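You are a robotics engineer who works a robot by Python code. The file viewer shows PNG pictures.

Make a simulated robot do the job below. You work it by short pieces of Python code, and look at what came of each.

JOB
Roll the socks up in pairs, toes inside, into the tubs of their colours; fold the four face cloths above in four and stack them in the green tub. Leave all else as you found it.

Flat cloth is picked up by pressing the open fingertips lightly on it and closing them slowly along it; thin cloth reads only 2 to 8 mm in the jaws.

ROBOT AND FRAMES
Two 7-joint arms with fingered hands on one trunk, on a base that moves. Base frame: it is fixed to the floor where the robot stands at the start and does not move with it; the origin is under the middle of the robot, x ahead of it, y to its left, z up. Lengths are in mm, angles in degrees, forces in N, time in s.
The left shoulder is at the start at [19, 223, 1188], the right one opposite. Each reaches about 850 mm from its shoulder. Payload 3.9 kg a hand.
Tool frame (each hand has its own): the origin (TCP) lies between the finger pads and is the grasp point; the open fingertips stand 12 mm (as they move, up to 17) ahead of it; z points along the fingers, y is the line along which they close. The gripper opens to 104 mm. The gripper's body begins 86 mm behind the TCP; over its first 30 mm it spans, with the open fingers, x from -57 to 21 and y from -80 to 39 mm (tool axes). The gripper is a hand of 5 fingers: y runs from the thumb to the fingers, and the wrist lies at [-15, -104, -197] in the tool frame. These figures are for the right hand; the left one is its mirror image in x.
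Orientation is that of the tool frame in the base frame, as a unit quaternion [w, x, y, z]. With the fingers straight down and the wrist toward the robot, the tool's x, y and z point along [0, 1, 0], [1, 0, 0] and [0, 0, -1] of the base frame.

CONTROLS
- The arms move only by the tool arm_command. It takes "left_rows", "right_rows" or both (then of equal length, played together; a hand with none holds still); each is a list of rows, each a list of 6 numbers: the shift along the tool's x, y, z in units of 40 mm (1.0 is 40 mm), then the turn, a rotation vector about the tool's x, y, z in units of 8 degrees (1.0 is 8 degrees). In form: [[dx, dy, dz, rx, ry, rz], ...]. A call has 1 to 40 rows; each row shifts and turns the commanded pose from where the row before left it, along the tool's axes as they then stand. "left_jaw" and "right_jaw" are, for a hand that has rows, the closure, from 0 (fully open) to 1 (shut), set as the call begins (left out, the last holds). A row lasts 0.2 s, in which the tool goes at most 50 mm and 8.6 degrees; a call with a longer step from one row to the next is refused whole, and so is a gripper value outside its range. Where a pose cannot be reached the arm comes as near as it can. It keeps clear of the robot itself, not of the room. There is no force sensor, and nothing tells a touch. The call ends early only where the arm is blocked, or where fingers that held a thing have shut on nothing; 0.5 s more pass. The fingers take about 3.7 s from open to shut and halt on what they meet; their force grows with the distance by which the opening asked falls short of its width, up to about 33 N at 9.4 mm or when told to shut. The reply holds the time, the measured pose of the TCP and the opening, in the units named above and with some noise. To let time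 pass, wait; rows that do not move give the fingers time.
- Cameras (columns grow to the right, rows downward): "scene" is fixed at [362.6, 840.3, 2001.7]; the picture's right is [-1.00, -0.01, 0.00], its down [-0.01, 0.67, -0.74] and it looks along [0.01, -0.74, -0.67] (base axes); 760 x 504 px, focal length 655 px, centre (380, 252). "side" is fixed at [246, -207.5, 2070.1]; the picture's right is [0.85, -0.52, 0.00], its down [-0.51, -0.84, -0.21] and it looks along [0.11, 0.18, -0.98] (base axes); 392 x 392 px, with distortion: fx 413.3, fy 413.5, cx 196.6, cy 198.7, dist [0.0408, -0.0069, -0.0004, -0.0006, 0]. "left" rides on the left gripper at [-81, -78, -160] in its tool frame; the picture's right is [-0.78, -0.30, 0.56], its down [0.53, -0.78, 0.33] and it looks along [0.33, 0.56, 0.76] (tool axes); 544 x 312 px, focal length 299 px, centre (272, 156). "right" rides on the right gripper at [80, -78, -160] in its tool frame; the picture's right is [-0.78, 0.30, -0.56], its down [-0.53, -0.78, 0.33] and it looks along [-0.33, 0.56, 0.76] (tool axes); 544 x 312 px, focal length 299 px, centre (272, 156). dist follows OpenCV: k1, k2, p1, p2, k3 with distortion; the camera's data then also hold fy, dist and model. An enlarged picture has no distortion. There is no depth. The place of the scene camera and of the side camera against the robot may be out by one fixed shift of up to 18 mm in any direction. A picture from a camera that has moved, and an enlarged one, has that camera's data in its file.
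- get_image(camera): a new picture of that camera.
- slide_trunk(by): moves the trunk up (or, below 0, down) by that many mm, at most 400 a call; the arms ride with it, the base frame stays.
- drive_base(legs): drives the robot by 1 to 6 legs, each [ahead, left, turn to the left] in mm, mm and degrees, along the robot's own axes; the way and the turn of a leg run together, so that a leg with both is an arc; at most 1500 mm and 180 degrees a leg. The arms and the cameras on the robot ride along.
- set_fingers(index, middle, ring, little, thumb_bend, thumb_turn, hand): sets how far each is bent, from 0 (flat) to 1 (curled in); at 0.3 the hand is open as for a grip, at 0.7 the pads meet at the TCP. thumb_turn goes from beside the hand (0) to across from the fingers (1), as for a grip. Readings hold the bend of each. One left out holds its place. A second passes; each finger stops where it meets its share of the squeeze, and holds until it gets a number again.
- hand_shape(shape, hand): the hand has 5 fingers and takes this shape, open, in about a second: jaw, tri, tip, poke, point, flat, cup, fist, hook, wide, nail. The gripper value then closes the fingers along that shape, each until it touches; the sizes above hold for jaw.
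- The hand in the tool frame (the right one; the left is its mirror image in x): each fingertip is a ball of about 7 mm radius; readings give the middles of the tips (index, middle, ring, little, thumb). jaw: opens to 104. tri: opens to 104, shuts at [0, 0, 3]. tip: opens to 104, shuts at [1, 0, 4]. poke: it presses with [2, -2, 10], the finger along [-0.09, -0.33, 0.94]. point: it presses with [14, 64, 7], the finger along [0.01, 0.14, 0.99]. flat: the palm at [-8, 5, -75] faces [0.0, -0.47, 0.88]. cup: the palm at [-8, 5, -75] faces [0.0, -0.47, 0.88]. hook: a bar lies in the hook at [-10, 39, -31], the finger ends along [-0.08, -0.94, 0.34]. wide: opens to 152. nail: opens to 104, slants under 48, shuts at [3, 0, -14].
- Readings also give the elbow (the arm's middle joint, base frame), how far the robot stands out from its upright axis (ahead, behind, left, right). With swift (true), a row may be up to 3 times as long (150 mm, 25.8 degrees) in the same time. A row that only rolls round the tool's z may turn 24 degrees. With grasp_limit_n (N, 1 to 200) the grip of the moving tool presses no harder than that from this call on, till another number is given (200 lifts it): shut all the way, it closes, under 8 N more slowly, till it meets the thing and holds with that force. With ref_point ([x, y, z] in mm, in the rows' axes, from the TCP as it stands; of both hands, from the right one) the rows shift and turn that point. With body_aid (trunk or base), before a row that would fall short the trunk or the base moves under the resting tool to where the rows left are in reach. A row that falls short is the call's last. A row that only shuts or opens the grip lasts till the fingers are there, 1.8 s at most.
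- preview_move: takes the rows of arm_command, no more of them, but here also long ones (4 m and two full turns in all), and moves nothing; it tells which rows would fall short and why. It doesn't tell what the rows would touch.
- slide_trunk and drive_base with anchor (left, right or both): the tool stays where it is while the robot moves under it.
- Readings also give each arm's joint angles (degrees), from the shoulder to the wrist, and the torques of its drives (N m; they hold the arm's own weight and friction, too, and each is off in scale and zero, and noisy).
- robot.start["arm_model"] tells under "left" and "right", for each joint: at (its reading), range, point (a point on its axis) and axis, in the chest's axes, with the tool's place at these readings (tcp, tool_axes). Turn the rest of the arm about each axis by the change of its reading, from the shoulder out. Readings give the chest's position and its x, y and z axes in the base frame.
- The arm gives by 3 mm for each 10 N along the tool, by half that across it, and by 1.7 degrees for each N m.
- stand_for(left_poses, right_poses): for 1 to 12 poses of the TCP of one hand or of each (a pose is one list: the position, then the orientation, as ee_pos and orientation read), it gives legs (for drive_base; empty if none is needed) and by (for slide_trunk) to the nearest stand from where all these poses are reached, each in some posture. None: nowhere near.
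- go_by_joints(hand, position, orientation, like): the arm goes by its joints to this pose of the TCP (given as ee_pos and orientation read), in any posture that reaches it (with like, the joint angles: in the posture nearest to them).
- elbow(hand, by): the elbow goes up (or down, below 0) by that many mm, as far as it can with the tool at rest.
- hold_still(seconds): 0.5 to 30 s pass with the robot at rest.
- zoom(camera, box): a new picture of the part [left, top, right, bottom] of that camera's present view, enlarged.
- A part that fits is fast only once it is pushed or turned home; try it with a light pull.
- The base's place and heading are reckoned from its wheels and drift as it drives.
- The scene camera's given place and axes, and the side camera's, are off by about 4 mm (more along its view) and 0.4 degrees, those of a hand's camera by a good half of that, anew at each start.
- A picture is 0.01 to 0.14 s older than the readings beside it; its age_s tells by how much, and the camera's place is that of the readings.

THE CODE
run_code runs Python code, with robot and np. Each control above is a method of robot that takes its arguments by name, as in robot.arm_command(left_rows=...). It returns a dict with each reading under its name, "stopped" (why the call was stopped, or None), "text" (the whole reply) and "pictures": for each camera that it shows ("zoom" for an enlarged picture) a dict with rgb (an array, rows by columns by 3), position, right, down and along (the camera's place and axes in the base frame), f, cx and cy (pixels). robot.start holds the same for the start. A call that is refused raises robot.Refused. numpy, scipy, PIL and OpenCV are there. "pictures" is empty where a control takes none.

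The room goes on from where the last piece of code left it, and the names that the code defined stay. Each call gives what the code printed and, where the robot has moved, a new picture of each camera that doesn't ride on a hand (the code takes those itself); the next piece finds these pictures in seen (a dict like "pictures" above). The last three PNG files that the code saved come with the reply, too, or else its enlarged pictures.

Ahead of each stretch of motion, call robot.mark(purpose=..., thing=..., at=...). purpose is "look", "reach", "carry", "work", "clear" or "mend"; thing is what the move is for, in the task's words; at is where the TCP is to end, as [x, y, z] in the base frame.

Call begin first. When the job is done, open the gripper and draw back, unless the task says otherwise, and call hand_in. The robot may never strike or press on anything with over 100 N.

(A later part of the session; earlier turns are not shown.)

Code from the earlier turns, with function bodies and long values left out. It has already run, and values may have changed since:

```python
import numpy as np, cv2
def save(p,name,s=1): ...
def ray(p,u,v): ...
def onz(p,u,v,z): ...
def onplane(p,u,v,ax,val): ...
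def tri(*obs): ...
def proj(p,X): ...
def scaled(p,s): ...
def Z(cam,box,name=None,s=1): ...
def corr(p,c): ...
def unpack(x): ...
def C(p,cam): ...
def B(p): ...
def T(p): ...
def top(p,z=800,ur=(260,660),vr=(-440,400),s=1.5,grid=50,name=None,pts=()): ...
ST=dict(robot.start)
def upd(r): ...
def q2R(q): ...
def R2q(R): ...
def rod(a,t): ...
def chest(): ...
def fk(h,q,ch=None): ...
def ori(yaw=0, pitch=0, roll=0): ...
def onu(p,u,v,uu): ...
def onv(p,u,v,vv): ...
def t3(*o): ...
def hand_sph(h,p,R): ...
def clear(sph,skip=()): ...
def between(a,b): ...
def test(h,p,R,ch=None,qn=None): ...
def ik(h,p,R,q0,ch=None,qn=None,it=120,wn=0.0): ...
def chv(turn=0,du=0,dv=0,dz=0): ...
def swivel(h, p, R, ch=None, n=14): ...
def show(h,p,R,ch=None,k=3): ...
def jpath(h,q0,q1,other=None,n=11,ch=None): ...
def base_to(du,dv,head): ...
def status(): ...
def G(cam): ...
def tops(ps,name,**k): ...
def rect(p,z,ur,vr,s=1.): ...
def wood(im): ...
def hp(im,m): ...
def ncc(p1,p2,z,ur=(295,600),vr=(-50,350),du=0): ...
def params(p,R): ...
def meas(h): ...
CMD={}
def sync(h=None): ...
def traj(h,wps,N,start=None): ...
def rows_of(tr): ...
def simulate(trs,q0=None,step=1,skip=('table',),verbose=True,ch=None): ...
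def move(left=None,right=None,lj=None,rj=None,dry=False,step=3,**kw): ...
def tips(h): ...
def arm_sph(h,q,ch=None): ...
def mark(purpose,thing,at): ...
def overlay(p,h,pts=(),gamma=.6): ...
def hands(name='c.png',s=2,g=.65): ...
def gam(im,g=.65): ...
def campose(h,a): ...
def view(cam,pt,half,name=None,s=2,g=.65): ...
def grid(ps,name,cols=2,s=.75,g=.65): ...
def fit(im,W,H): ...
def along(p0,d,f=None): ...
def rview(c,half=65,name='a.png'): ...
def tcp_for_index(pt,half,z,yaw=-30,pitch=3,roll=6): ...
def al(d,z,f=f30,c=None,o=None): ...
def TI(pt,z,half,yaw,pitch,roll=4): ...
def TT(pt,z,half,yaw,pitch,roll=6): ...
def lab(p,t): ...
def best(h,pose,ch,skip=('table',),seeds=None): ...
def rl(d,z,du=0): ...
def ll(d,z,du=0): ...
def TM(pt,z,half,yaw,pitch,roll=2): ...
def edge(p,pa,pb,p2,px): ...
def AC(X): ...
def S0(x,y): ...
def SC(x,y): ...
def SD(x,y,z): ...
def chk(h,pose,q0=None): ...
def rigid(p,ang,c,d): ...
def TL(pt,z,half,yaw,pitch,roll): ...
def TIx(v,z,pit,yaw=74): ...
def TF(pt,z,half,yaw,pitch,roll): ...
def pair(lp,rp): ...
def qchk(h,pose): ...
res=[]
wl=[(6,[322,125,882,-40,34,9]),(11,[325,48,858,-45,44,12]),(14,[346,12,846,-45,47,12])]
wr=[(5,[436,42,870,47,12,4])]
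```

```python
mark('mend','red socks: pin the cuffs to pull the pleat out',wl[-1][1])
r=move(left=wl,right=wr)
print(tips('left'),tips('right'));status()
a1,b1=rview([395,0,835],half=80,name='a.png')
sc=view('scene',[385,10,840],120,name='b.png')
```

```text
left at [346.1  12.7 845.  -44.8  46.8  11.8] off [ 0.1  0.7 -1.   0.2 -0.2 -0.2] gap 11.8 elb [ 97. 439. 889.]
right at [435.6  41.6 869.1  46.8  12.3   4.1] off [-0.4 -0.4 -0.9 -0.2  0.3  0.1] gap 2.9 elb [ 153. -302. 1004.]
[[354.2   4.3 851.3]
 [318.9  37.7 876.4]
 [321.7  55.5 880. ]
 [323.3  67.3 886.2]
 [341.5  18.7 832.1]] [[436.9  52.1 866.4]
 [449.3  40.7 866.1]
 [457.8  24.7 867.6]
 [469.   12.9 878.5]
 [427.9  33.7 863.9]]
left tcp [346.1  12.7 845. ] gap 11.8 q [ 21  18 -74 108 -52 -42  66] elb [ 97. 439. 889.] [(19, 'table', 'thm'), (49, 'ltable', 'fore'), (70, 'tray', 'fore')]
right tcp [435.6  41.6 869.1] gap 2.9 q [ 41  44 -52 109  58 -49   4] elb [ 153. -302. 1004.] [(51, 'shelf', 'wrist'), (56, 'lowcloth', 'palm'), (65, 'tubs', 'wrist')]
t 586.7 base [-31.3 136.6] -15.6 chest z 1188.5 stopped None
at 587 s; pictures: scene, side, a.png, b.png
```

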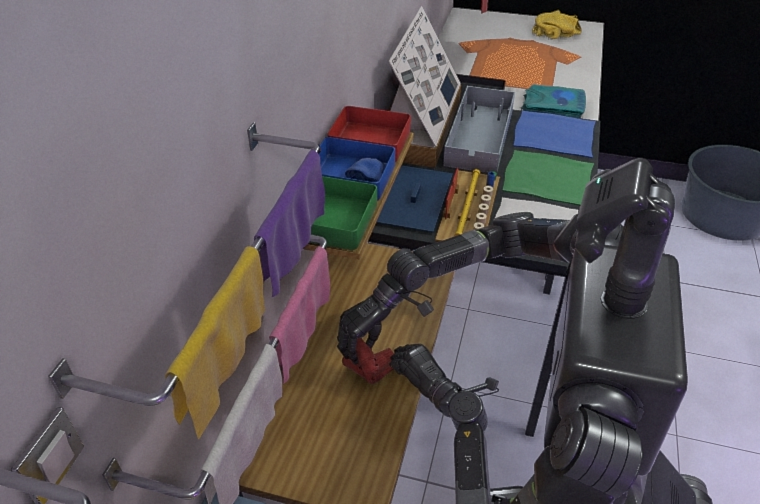

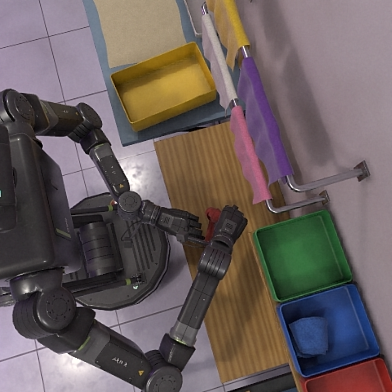

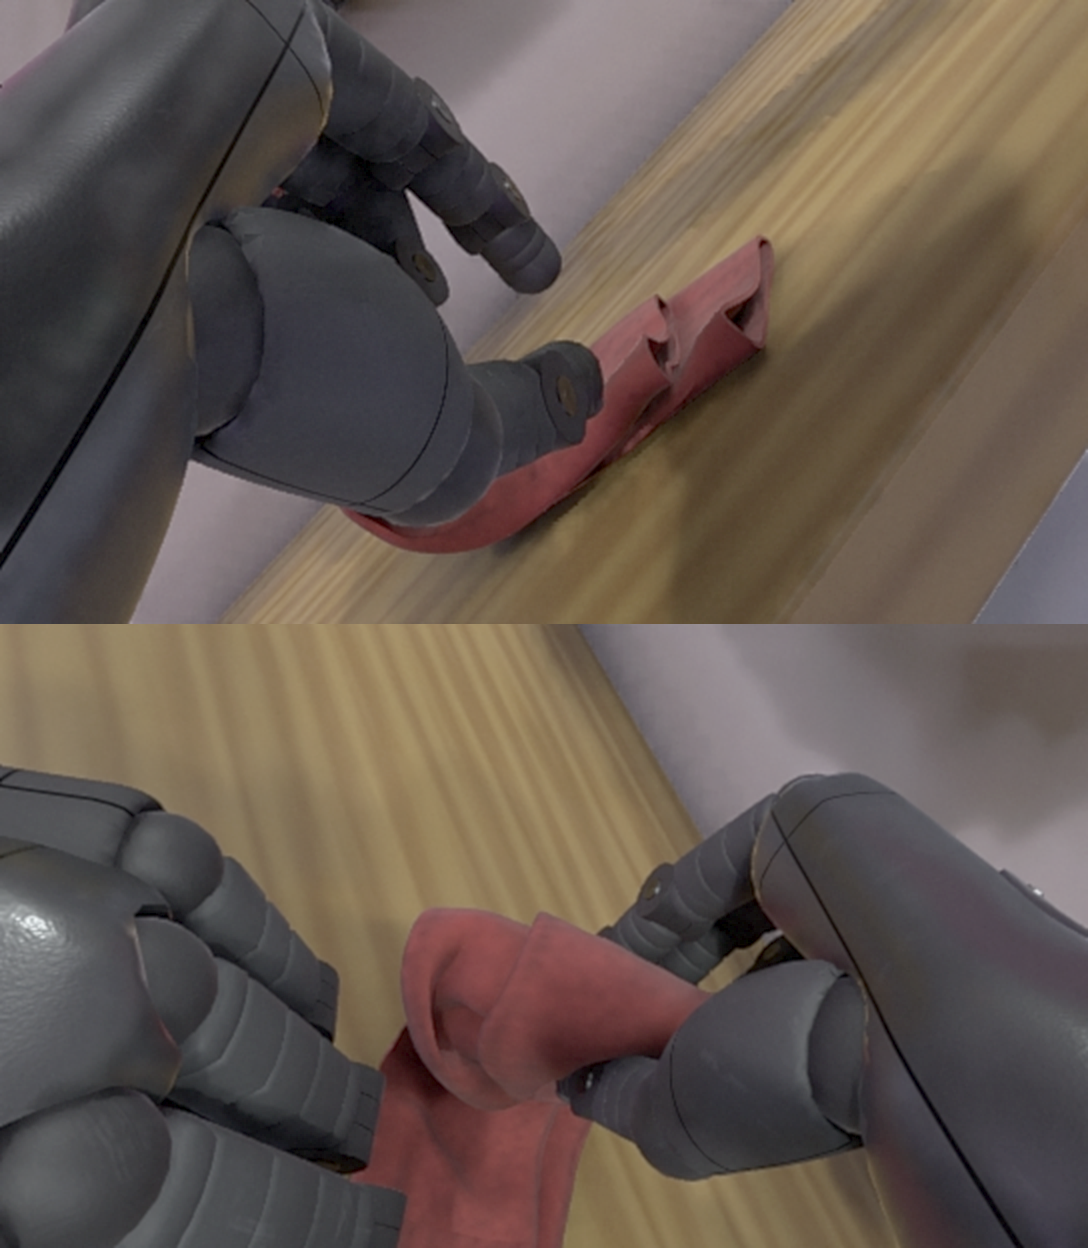

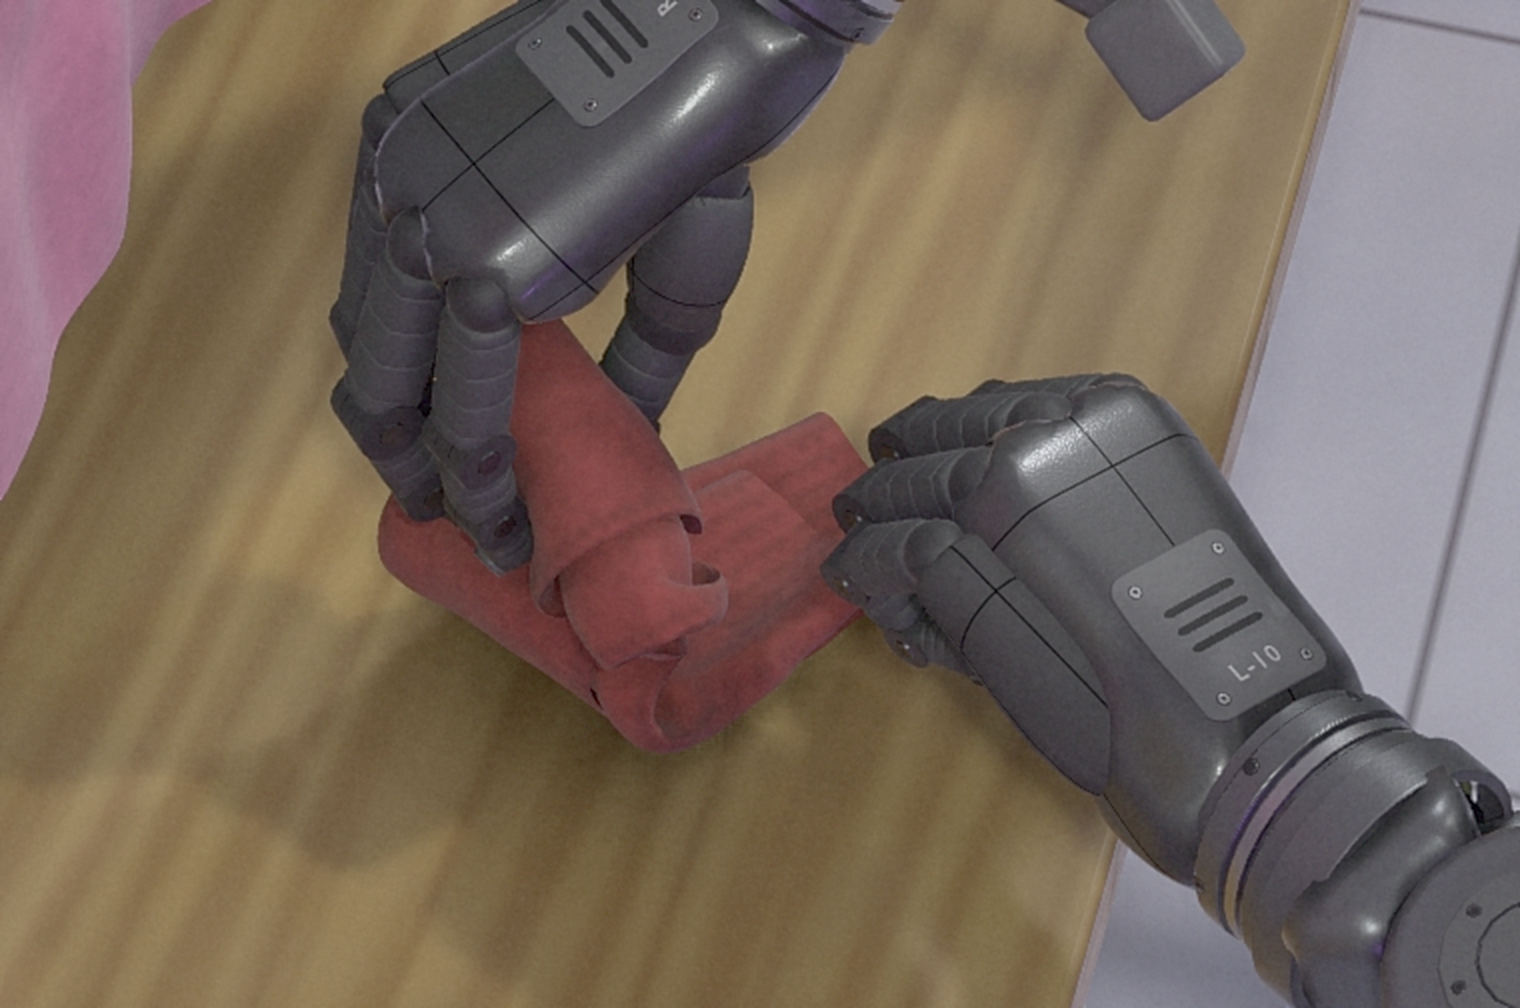

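```python
print('B far',t3((a1,660,297),(sc,748,472)),'A far',t3((a1,763,238),(sc,822,412)))
print('B near',T(onz(a1,668,385,806)).round(),'A near',T(onz(a1,765,345,802)).round())
print('loop far',T(onz(sc,380,545,838)).round())
for lpit in (34,38,42):
  for lr in (12,18):
    lp=TT([385,4],810,13,-45,lpit,lr);ql,el,sl,cl=qchk('left',lp)
    print(lpit,lr,np.round(lp,1),clear(sl,())[:4],between(sl,arm_sph('right',np.array(ST['right_joint angles']),None)))
```

```text
B far (array([397., -24., 813.]), [2.2, 2.2]) A far (array([386., -52., 806.]), [2.0, 2.0])
B near [373.  -5. 806.] A near [353. -23. 802.]
loop far [470.  43. 838.]
34 12 [390.9  -2.9 819.9 -45.   34.   12. ] [(7, 'table', 'thm'), (15, 'tray', 'elb'), (25, 'ltable', 'elb'), (136, 'lowcloth', 'lit')] (-2, 'kn', 'thm')
34 18 [390.7  -3.1 819.8 -45.   34.   18. ] [(7, 'table', 'thm'), (23, 'ltable', 'elb'), (25, 'tray', 'elb'), (136, 'lowcloth', 'lit')] (-3, 'fm', 'thm')
38 12 [390.4  -2.4 820.5 -45.   38.   12. ] [(4, 'table', 'thm'), (25, 'ltable', 'elb'), (25, 'tray', 'fore'), (137, 'lowcloth', 'lit')] (-2, 'fm', 'thm')
38 18 [390.2  -2.6 820.4 -45.   38.   18. ] [(3, 'table', 'thm'), (26, 'ltable', 'elb'), (37, 'tray', 'elb'), (138, 'lowcloth', 'lit')] (-7, 'fm', 'thm')
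42 12 [389.9  -1.8 821.  -45.   42.   12. ] [(0, 'table', 'thm'), (28, 'ltable', 'fore'), (36, 'tray', 'fore'), (138, 'lowcloth', 'lit')] (-4, 'fm', 'thm')
42 18 [389.7  -2.1 821.  -45.   42.   18. ] [(-1, 'table', 'thm'), (31, 'ltable', 'elb'), (49, 'tray', 'elb'), (139, 'lowcloth', 'lit')] (-9, 'fm', 'thm')
at 587 s; pictures: none, as the robot has not moved
```

```python
LP=TT([387,-6],810,13,-45,39,12);LP0=TT([384,-3],824,13,-45,40,12)
wl=[(3,LP0),(6,LP)]
wr=[(6,[436,44,871,47,10,0]),(12,[444,66,884,50,3,-4])]
trs={'left':traj('left',wl,12),'right':traj('right',wr,12)};simulate(trs,step=3)
print(np.linalg.norm(np.array([444,66,880])-[387,-6,803]))
```

```text
0 l [ 21  17 -74 108 -52 -42  66] e0 [(49, 'ltable', 'fore'), (71, 'tray', 'fore')] | r [ 42  44 -52 108  58 -49   4] e0 [(50, 'shelf', 'wrist'), (55, 'lowcloth', 'palm')] | (20, 'fm', 'thb')
 3 l [ 29  12 -74 101 -36 -45  58] e0 [(25, 'ltable', 'elb'), (28, 'tray', 'elb')] | r [ 42  43 -53 109  56 -51   5] e0 [(51, 'shelf', 'wrist'), (54, 'lowcloth', 'palm')] | (-7, 'fm', 'thm')
 6 l [ 29  11 -74  98 -36 -43  59] e0 [(24, 'ltable', 'elb'), (28, 'tray', 'elb')] | r [ 43  42 -53 110  52 -54   8] e0 [(51, 'lowcloth', 'palm'), (53, 'shelf', 'wrist')] | (-3, 'kn', 'thm')
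 9 l [ 29  11 -74  98 -36 -43  59] e0 [(24, 'ltable', 'elb'), (28, 'tray', 'elb')] | r [ 47  39 -55 109  50 -60   8] e0 [(37, 'lowcloth', 'palm'), (41, 'shelf', 'wrist')] | (-2, 'kn', 'thm')
12 l [ 29  11 -74  98 -36 -43  59] e0 [(24, 'ltable', 'elb'), (28, 'tray', 'elb')] | r [ 50  35 -57 107  50 -65   8] e0 [(27, 'lowcloth', 'palm'), (34, 'shelf', 'wrist')] | (2, 'kn', 'thm')
119.8415620725965
at 587 s; pictures: none, as the robot has not moved
```

```python
mark('mend','red socks: pull the pleat out',wr[-1][1])
r=move(left=wl,right=wr)
print(tips('left')[4],tips('right')[[0,4]],ST['left_joint angles'])
a1,b1=rview([415,25,845],half=80,name='a.png')
sc=view('scene',[410,30,845],100,name='b.png')
```

```text
left at [392.5 -11.4 821.3 -44.8  39.1  11.9] off [ 0.2  0.8  0.7  0.2  0.1 -0.1] gap 10.8 elb [143. 406. 902.]
right at [443.7  65.6 882.6  49.9   3.2  -3.9] off [-0.3 -0.4 -1.4 -0.1  0.2  0.1] gap 2.9 elb [ 199. -265. 1011.]
[388.2  -5.4 811.7] [[444.7  75.3 877.8]
 [436.3  56.5 879.2]] [29.2, 11.7, -74.6, 98.6, -36.1, -43.6, 59.5]
at 590 s; pictures: scene, side, a.png, b.png
```

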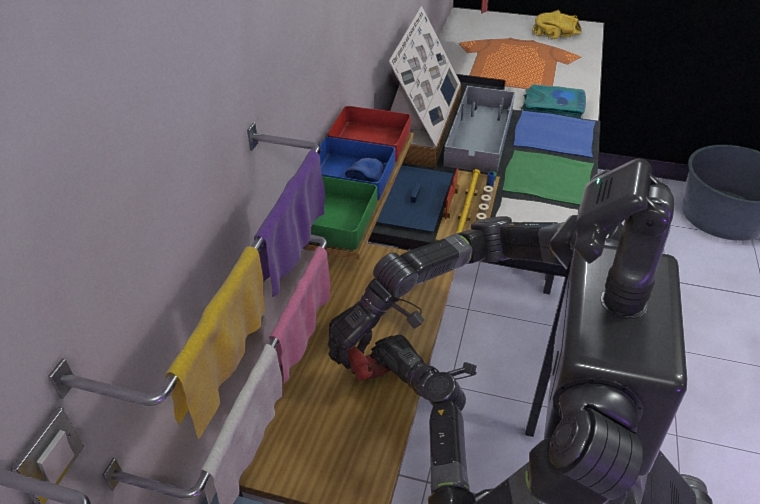

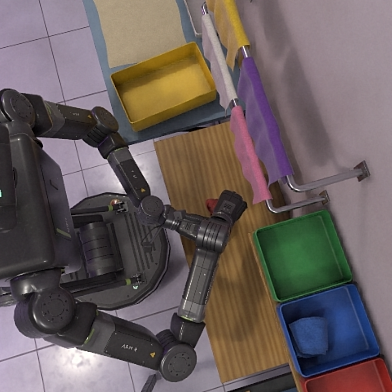

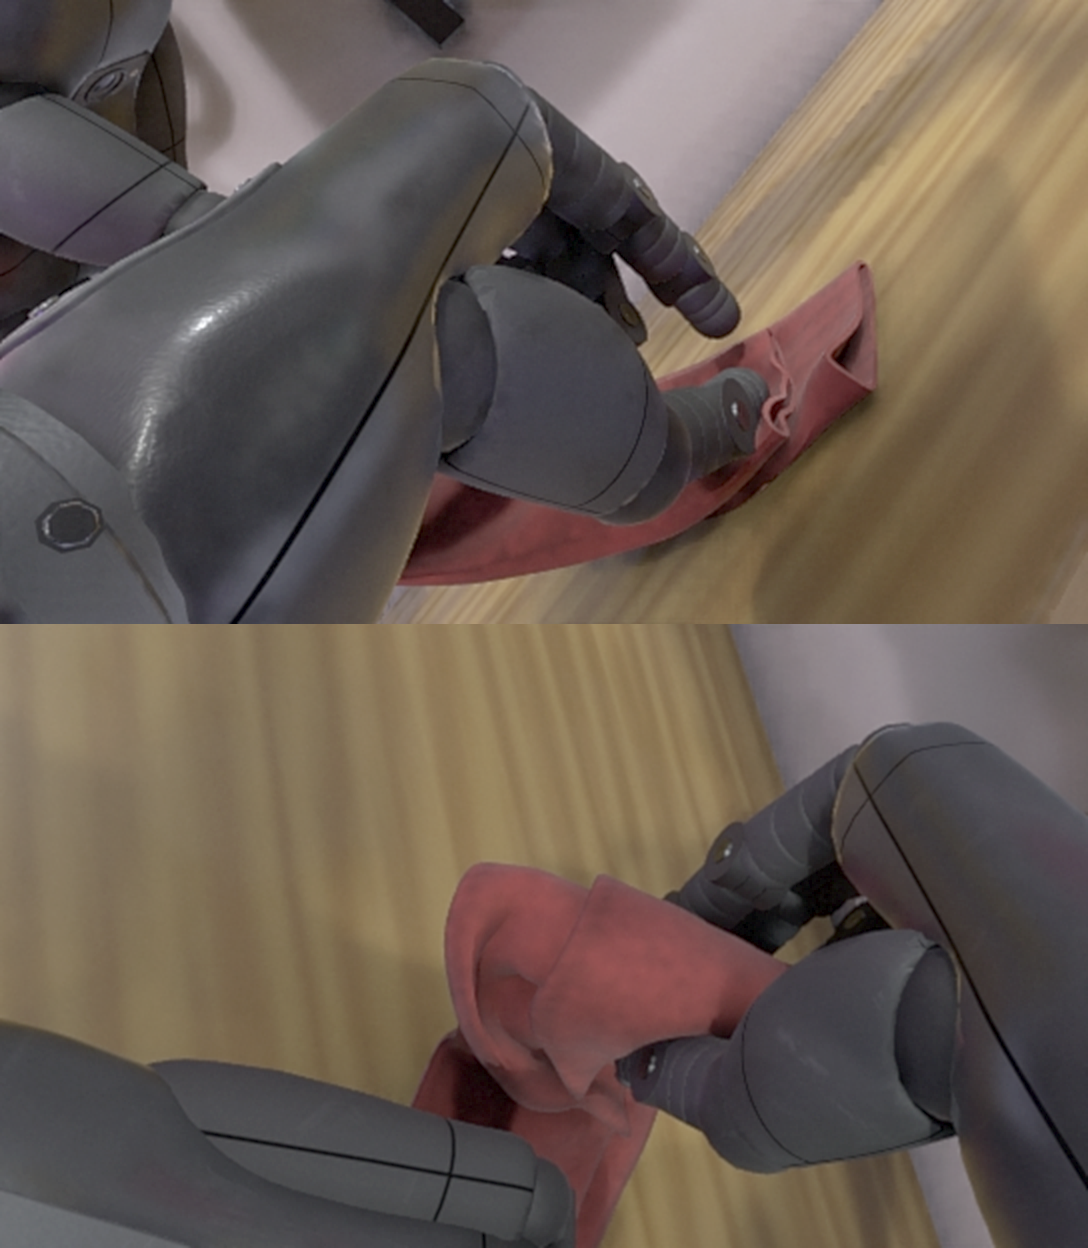

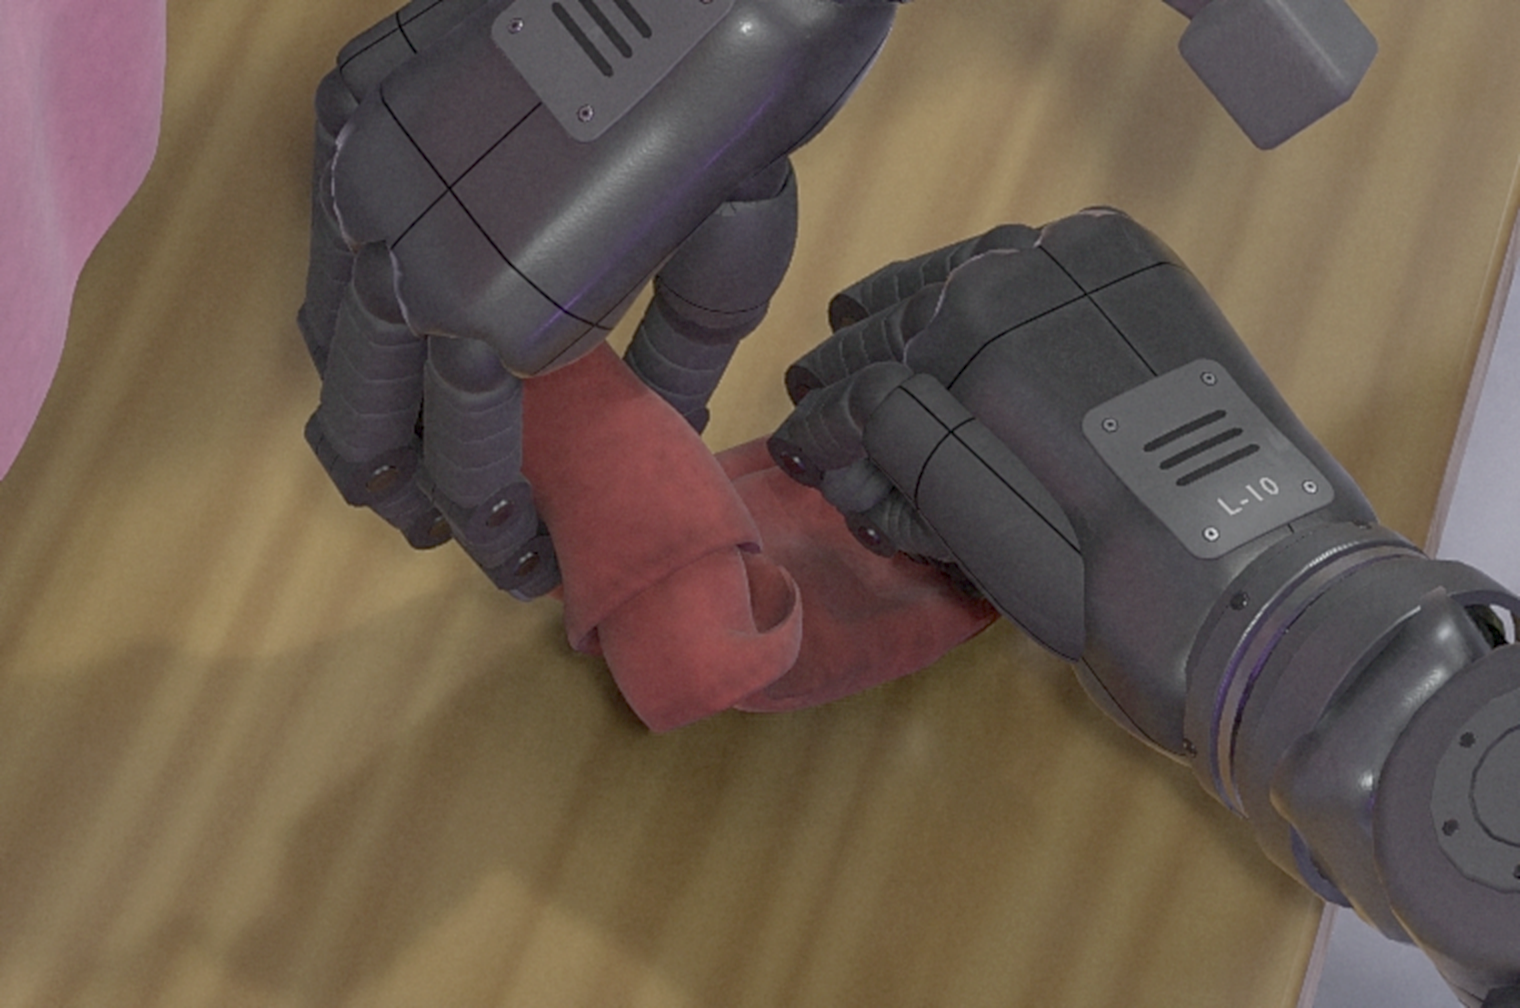

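```python
b2=view('right',[420,55,865],48,name='a.png',g=.55)
s2=view('scene',[425,60,855],60,name='b.png',g=.55)
sd=view('side',[420,60,860],70,name='c.png',g=.55)
```

```text
at 594 s; pictures: a.png, b.png, c.png
```

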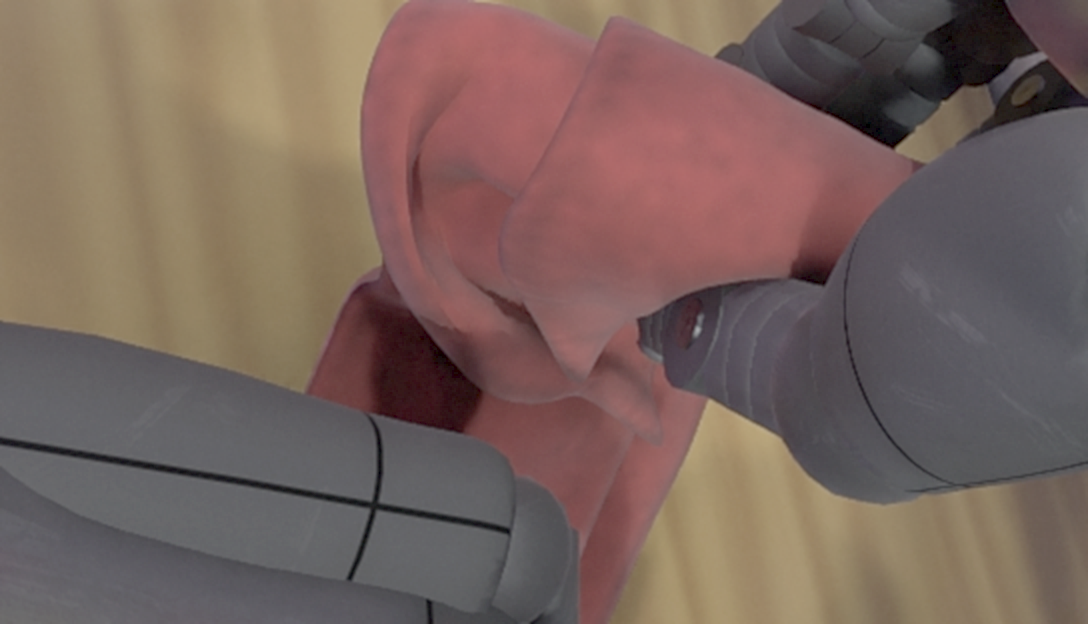

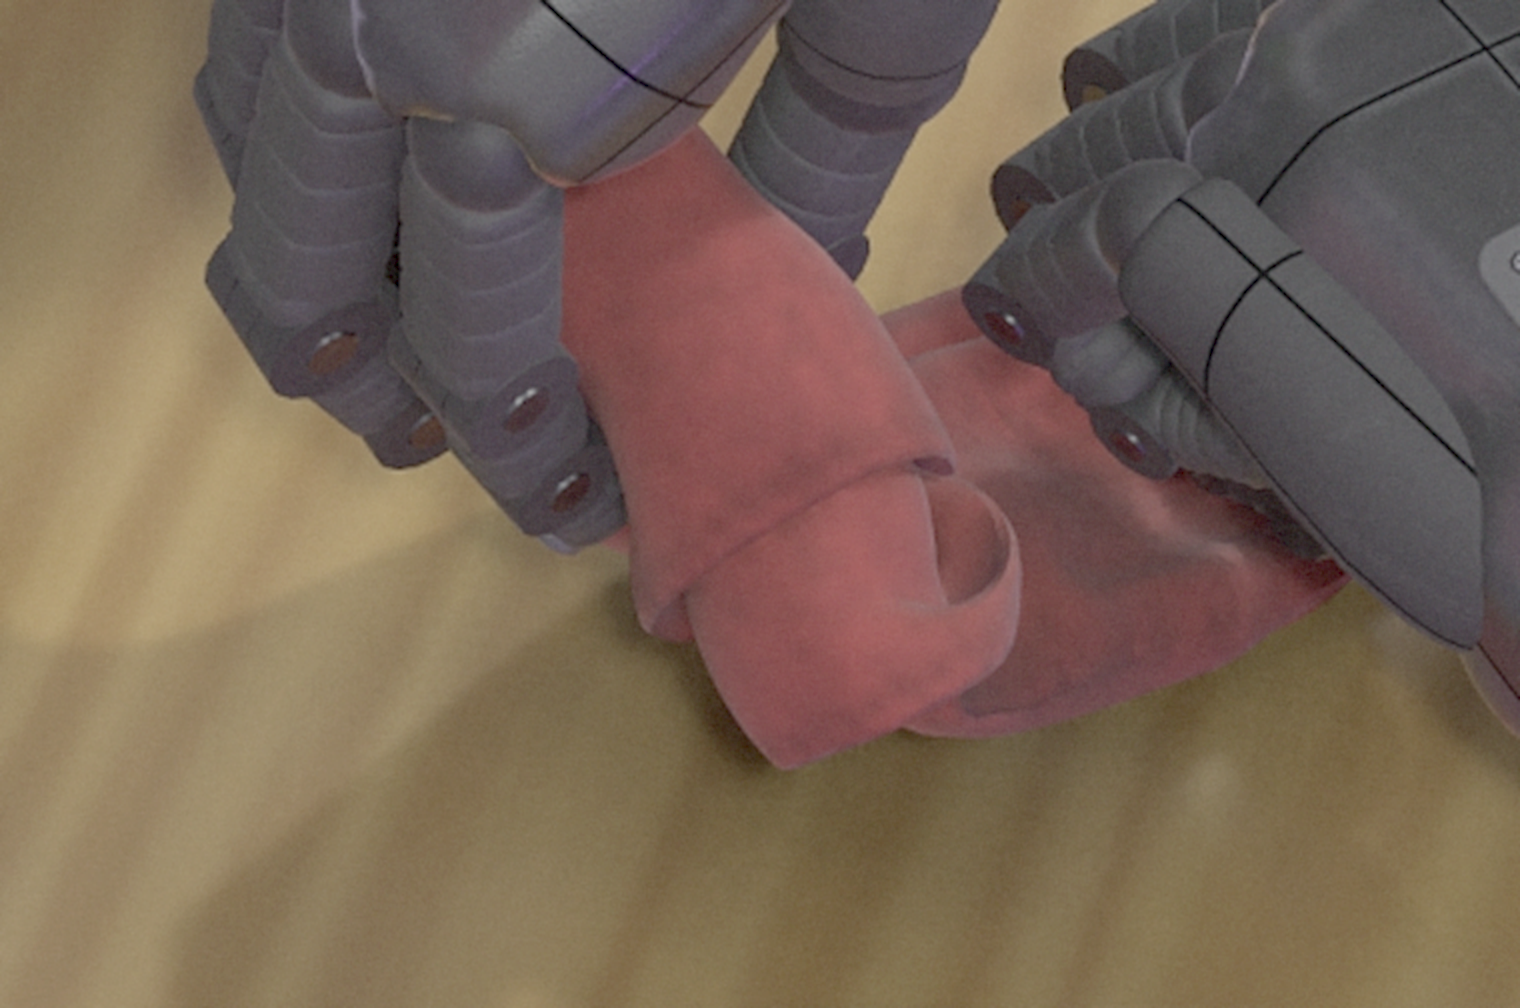

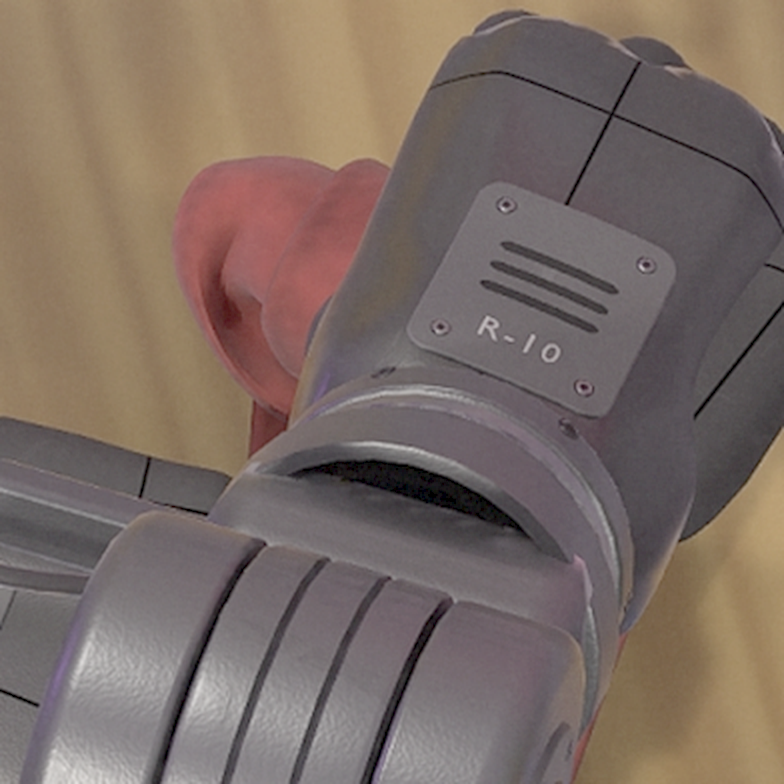

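```python
wr=[(3,[446,75,892,51,7,-4])]
simulate({'right':traj('right',wr,3)},step=3)
r=move(right=wr)
print(tips('left')[4],tips('right')[[0,4]])
b2=view('right',[425,60,870],52,name='a.png',g=.55)
s2=view('scene',[425,60,855],70,name='b.png',g=.55)
l2=view('left',[410,30,825],70,name='c.png',g=.55)
```

```text
0 r [ 50  36 -57 107  50 -65   8] e0 [(27, 'lowcloth', 'palm'), (34, 'shelf', 'wrist')] | (2, 'kn', 'thm')
 3 r [ 49  36 -56 109  50 -61   7] e0 [(26, 'lowcloth', 'palm'), (38, 'shelf', 'wrist')] | (4, 'kn', 'thm')
right at [445.3  74.6 890.3  51.    7.1  -4. ] off [-0.7 -0.4 -1.7  0.   0.1  0. ] gap 1.9 elb [ 195. -266. 1008.]
[388.4  -5.1 811.7] [[445.8  84.2 885.6]
 [438.4  64.2 885. ]]
at 595 s; pictures: scene, side, a.png, b.png, c.png
```

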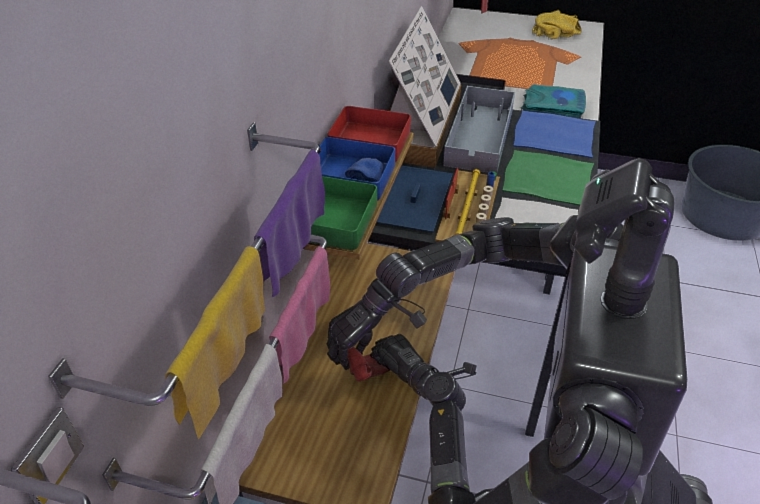

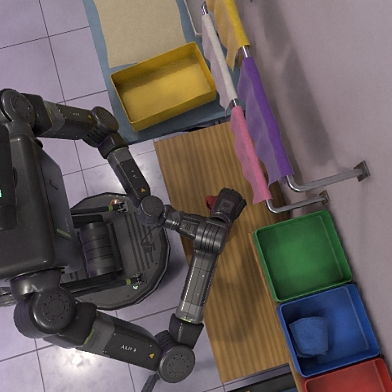

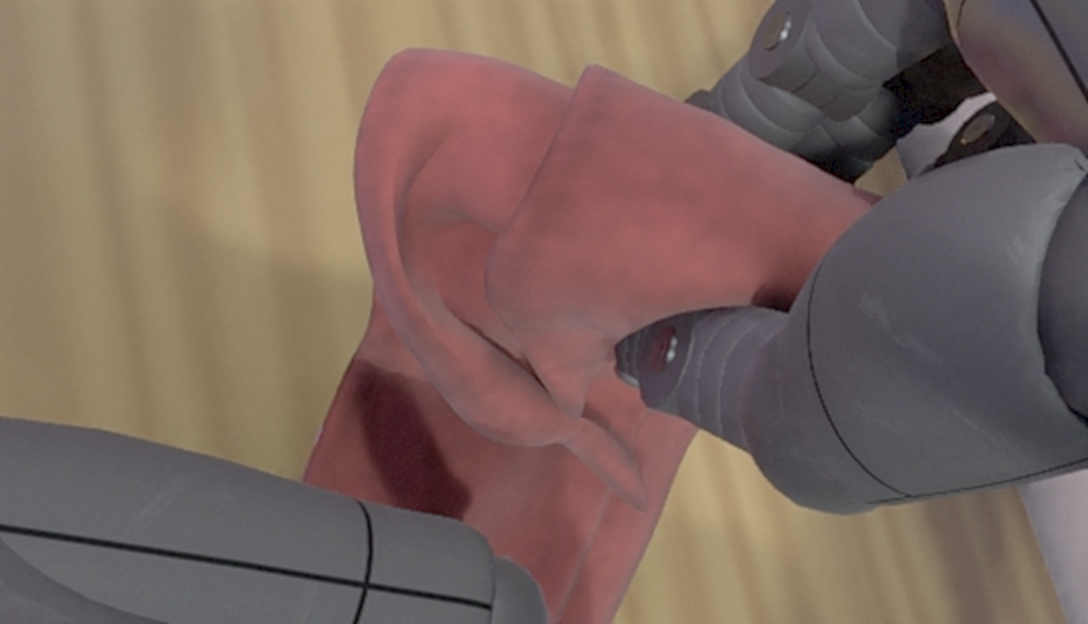

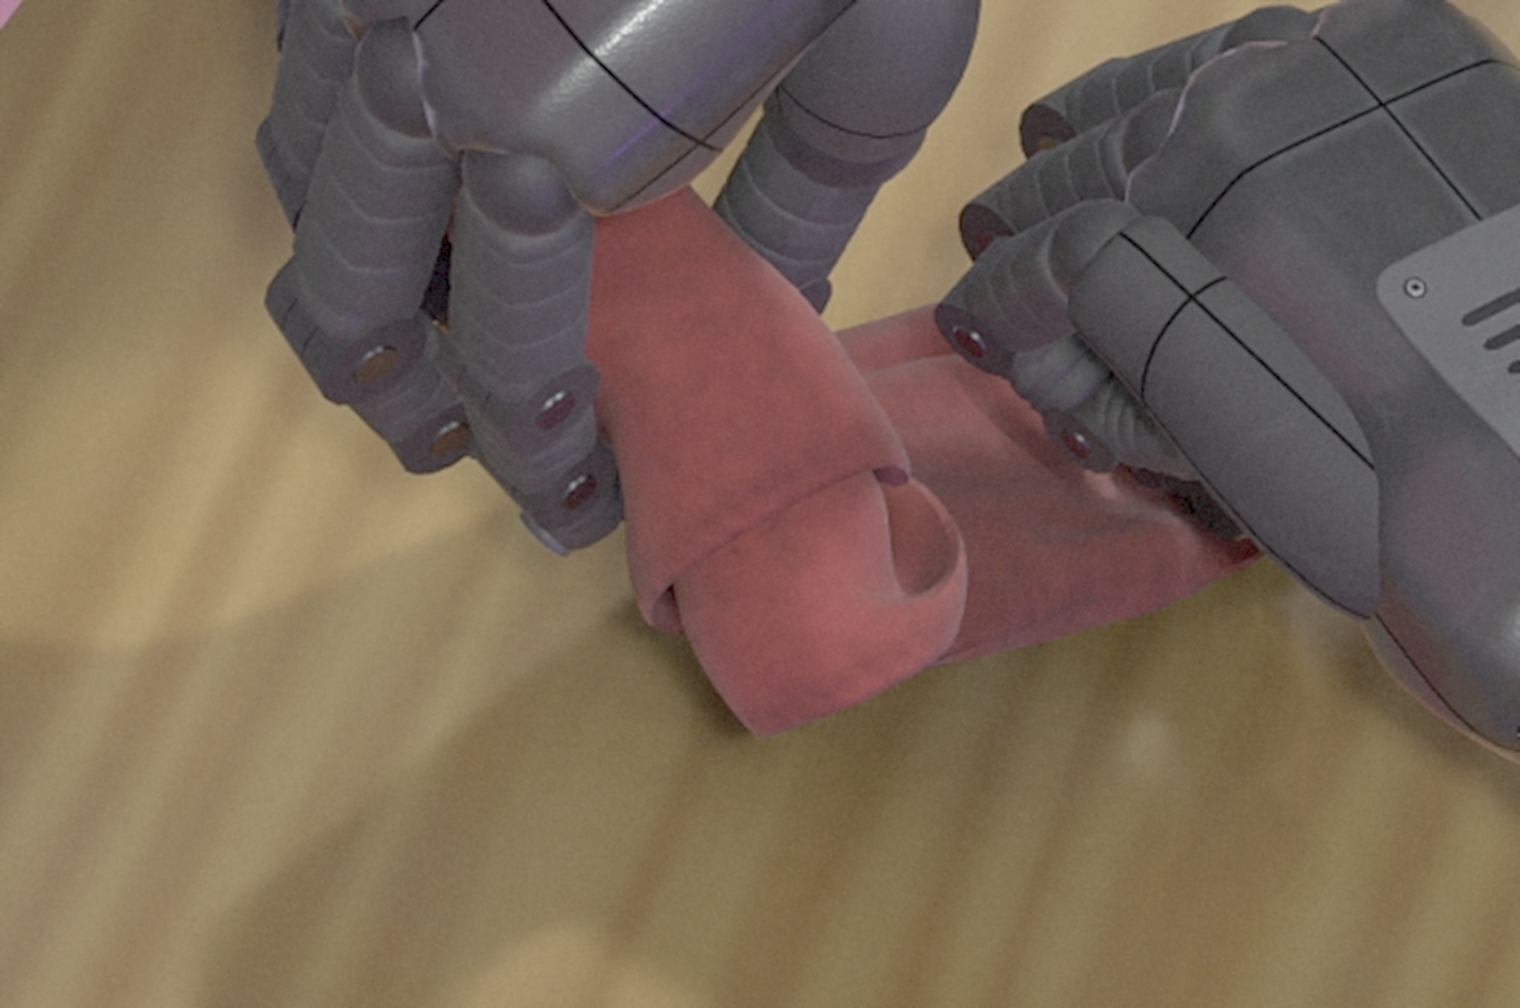

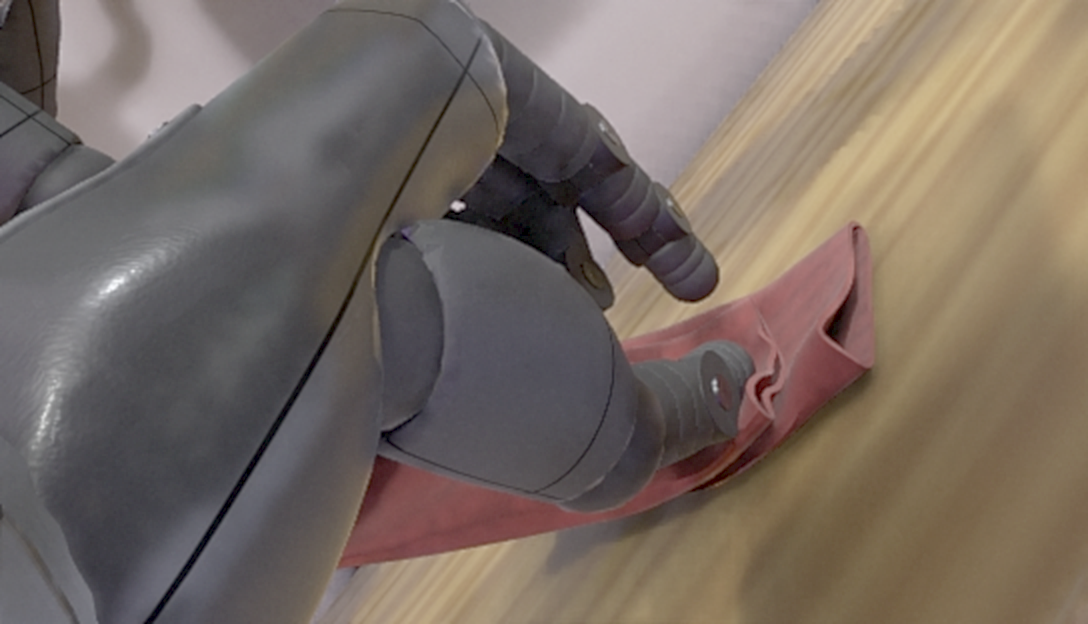

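```python
LV=[350,228,868,-32,28,6]
wl=[(2,[380,0,842,-45,40,12]),(6,[335,70,868,-43,38,11]),(10,[335,160,872,-37,32,8]),(14,LV)]
wr=[(1,[445,73,890,51,7,-4]),(5,[444,71,885,50,12,-3]),(14,[444,70,858,48,47,0])]
trs=move(left=wl,right=wr,dry=True,step=2)
```

```text
max step 24.8 5.4
 0 l [ 29  11 -75  98 -36 -44  59] e0 [(23, 'ltable', 'elb'), (27, 'tray', 'elb')] | r [ 49  36 -56 109  50 -62   7] e0 [(26, 'lowcloth', 'palm'), (38, 'shelf', 'wrist')] | (5, 'kn', 'thm')
 2 l [ 29  14 -75 105 -35 -46  58] e0 [(26, 'ltable', 'elb'), (28, 'tray', 'fore')] | r [ 48  37 -56 109  50 -60   7] e0 [(29, 'lowcloth', 'palm'), (40, 'shelf', 'wrist')] | (-14, 'lit', 'thm')
 4 l [ 27  19 -75 114 -33 -51  55] e0 [(35, 'ltable', 'elb'), (41, 'tray', 'fore')] | r [ 46  38 -55 110  49 -57   7] e0 [(34, 'lowcloth', 'palm'), (45, 'shelf', 'wrist')] | (7, 'lit', 'thb')
 6 l [ 26  26 -75 123 -32 -54  54] e0 [(50, 'ltable', 'elb'), (54, 'tray', 'elb')] | r [ 42  39 -53 111  48 -51   7] e0 [(42, 'lowcloth', 'palm'), (55, 'shelf', 'flange')] | (34, 'fm', 'thb')
 8 l [ 26  34 -73 128 -27 -55  55] e0 [(61, 'tray', 'fore'), (67, 'ltable', 'elb')] | r [ 36  42 -51 111  46 -38   5] e0 [(55, 'lowcloth', 'kn'), (77, 'shelf', 'flange')] | (57, 'fm', 'kn')
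10 l [ 26  41 -71 133 -21 -56  56] e0 [(68, 'tray', 'fore'), (89, 'ltable', 'elb')] | r [ 29  44 -50 109  46 -21   2] e0 [(69, 'lowcloth', 'kn'), (106, 'shelf', 'heel')] | (78, 'fm', 'kn')
12 l [ 26  48 -68 134 -16 -54  58] e0 [(71, 'tray', 'fore'), (116, 'ltable', 'fore')] | r [ 27  45 -54 105  49  -5  -2] e0 [(82, 'lowcloth', 'lit'), (131, 'shelf', 'heel')] | (111, 'fm', 'fm')
14 l [ 27  52 -66 134 -13 -52  60] e0 [(68, 'tray', 'fore'), (112, 'ltable', 'thm')] | r [ 28  46 -58 103  50   3  -3] e0 [(86, 'lowcloth', 'lit'), (141, 'shelf', 'palm')] | (126, 'fm', 'fm')
every row is in reach
left fingertips at the last pose, as now bent (base frame): [[407.0, 118.0, 870.0], [383.0, 148.0, 909.0], [390.0, 165.0, 915.0], [395.0, 175.0, 922.0], [392.0, 135.0, 859.0]]
right fingertips at the last pose, as now bent (base frame): [[451.0, -39.0, 859.0], [459.0, -54.0, 860.0], [463.0, -72.0, 858.0], [465.0, -89.0, 868.0], [442.0, -53.0, 845.0]]
at 595 s; pictures: scene, side
```

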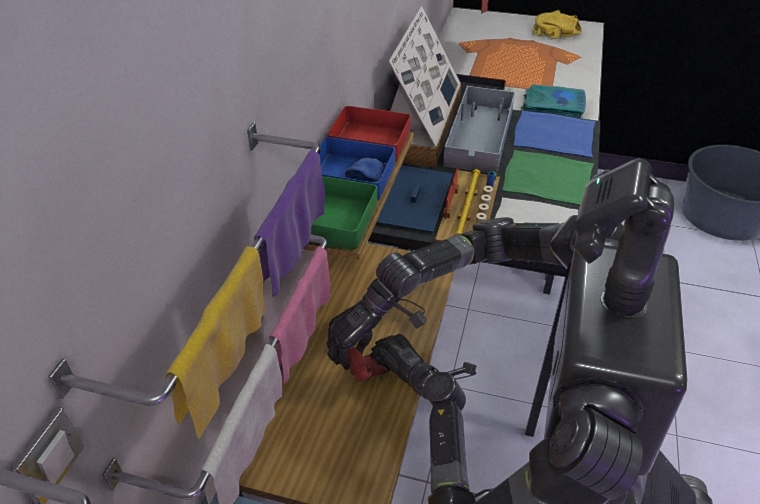

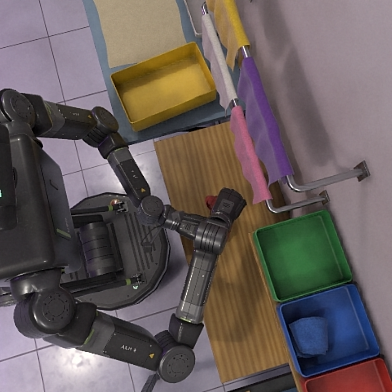

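```python
wl=[(2,[382,-6,835,-45,40,12]),(6,[332,62,862,-43,38,11]),(10,[335,160,872,-37,32,8]),(14,LV)]
wr=[(1,[445,73,890,51,7,-4]),(5,[444,71,885,50,12,-3]),(14,[444,70,856,48,42,0])]
mark('work','red socks: roll second turn',wr[-1][1])
r=move(left=wl,right=wr)
print(tips('right')[[0,4]],ST['right_joint angles'])
a1,b1=rview([435,60,835],half=65,name='a.png')
sc=view('scene',[420,45,835],85,name='b.png')
```

```text
left at [350.  228.8 867.7 -32.3  28.    5.9] off [ 0.   0.8 -0.3 -0.3 -0.  -0.1] gap 10.1 elb [ 85. 607. 997.]
right at [4.434e+02 7.030e+01 8.549e+02 4.790e+01 4.210e+01 2.000e-01] off [-0.6  0.3 -1.1 -0.1  0.1  0.2] gap 2.4 elb [ 102. -308.  974.]
[[445.   80.7 856.9]
 [439.8  64.4 844.8]] [27.6, 45.0, -54.7, 104.9, 48.5, -5.5, -1.8]
at 599 s; pictures: scene, side, a.png, b.png
```

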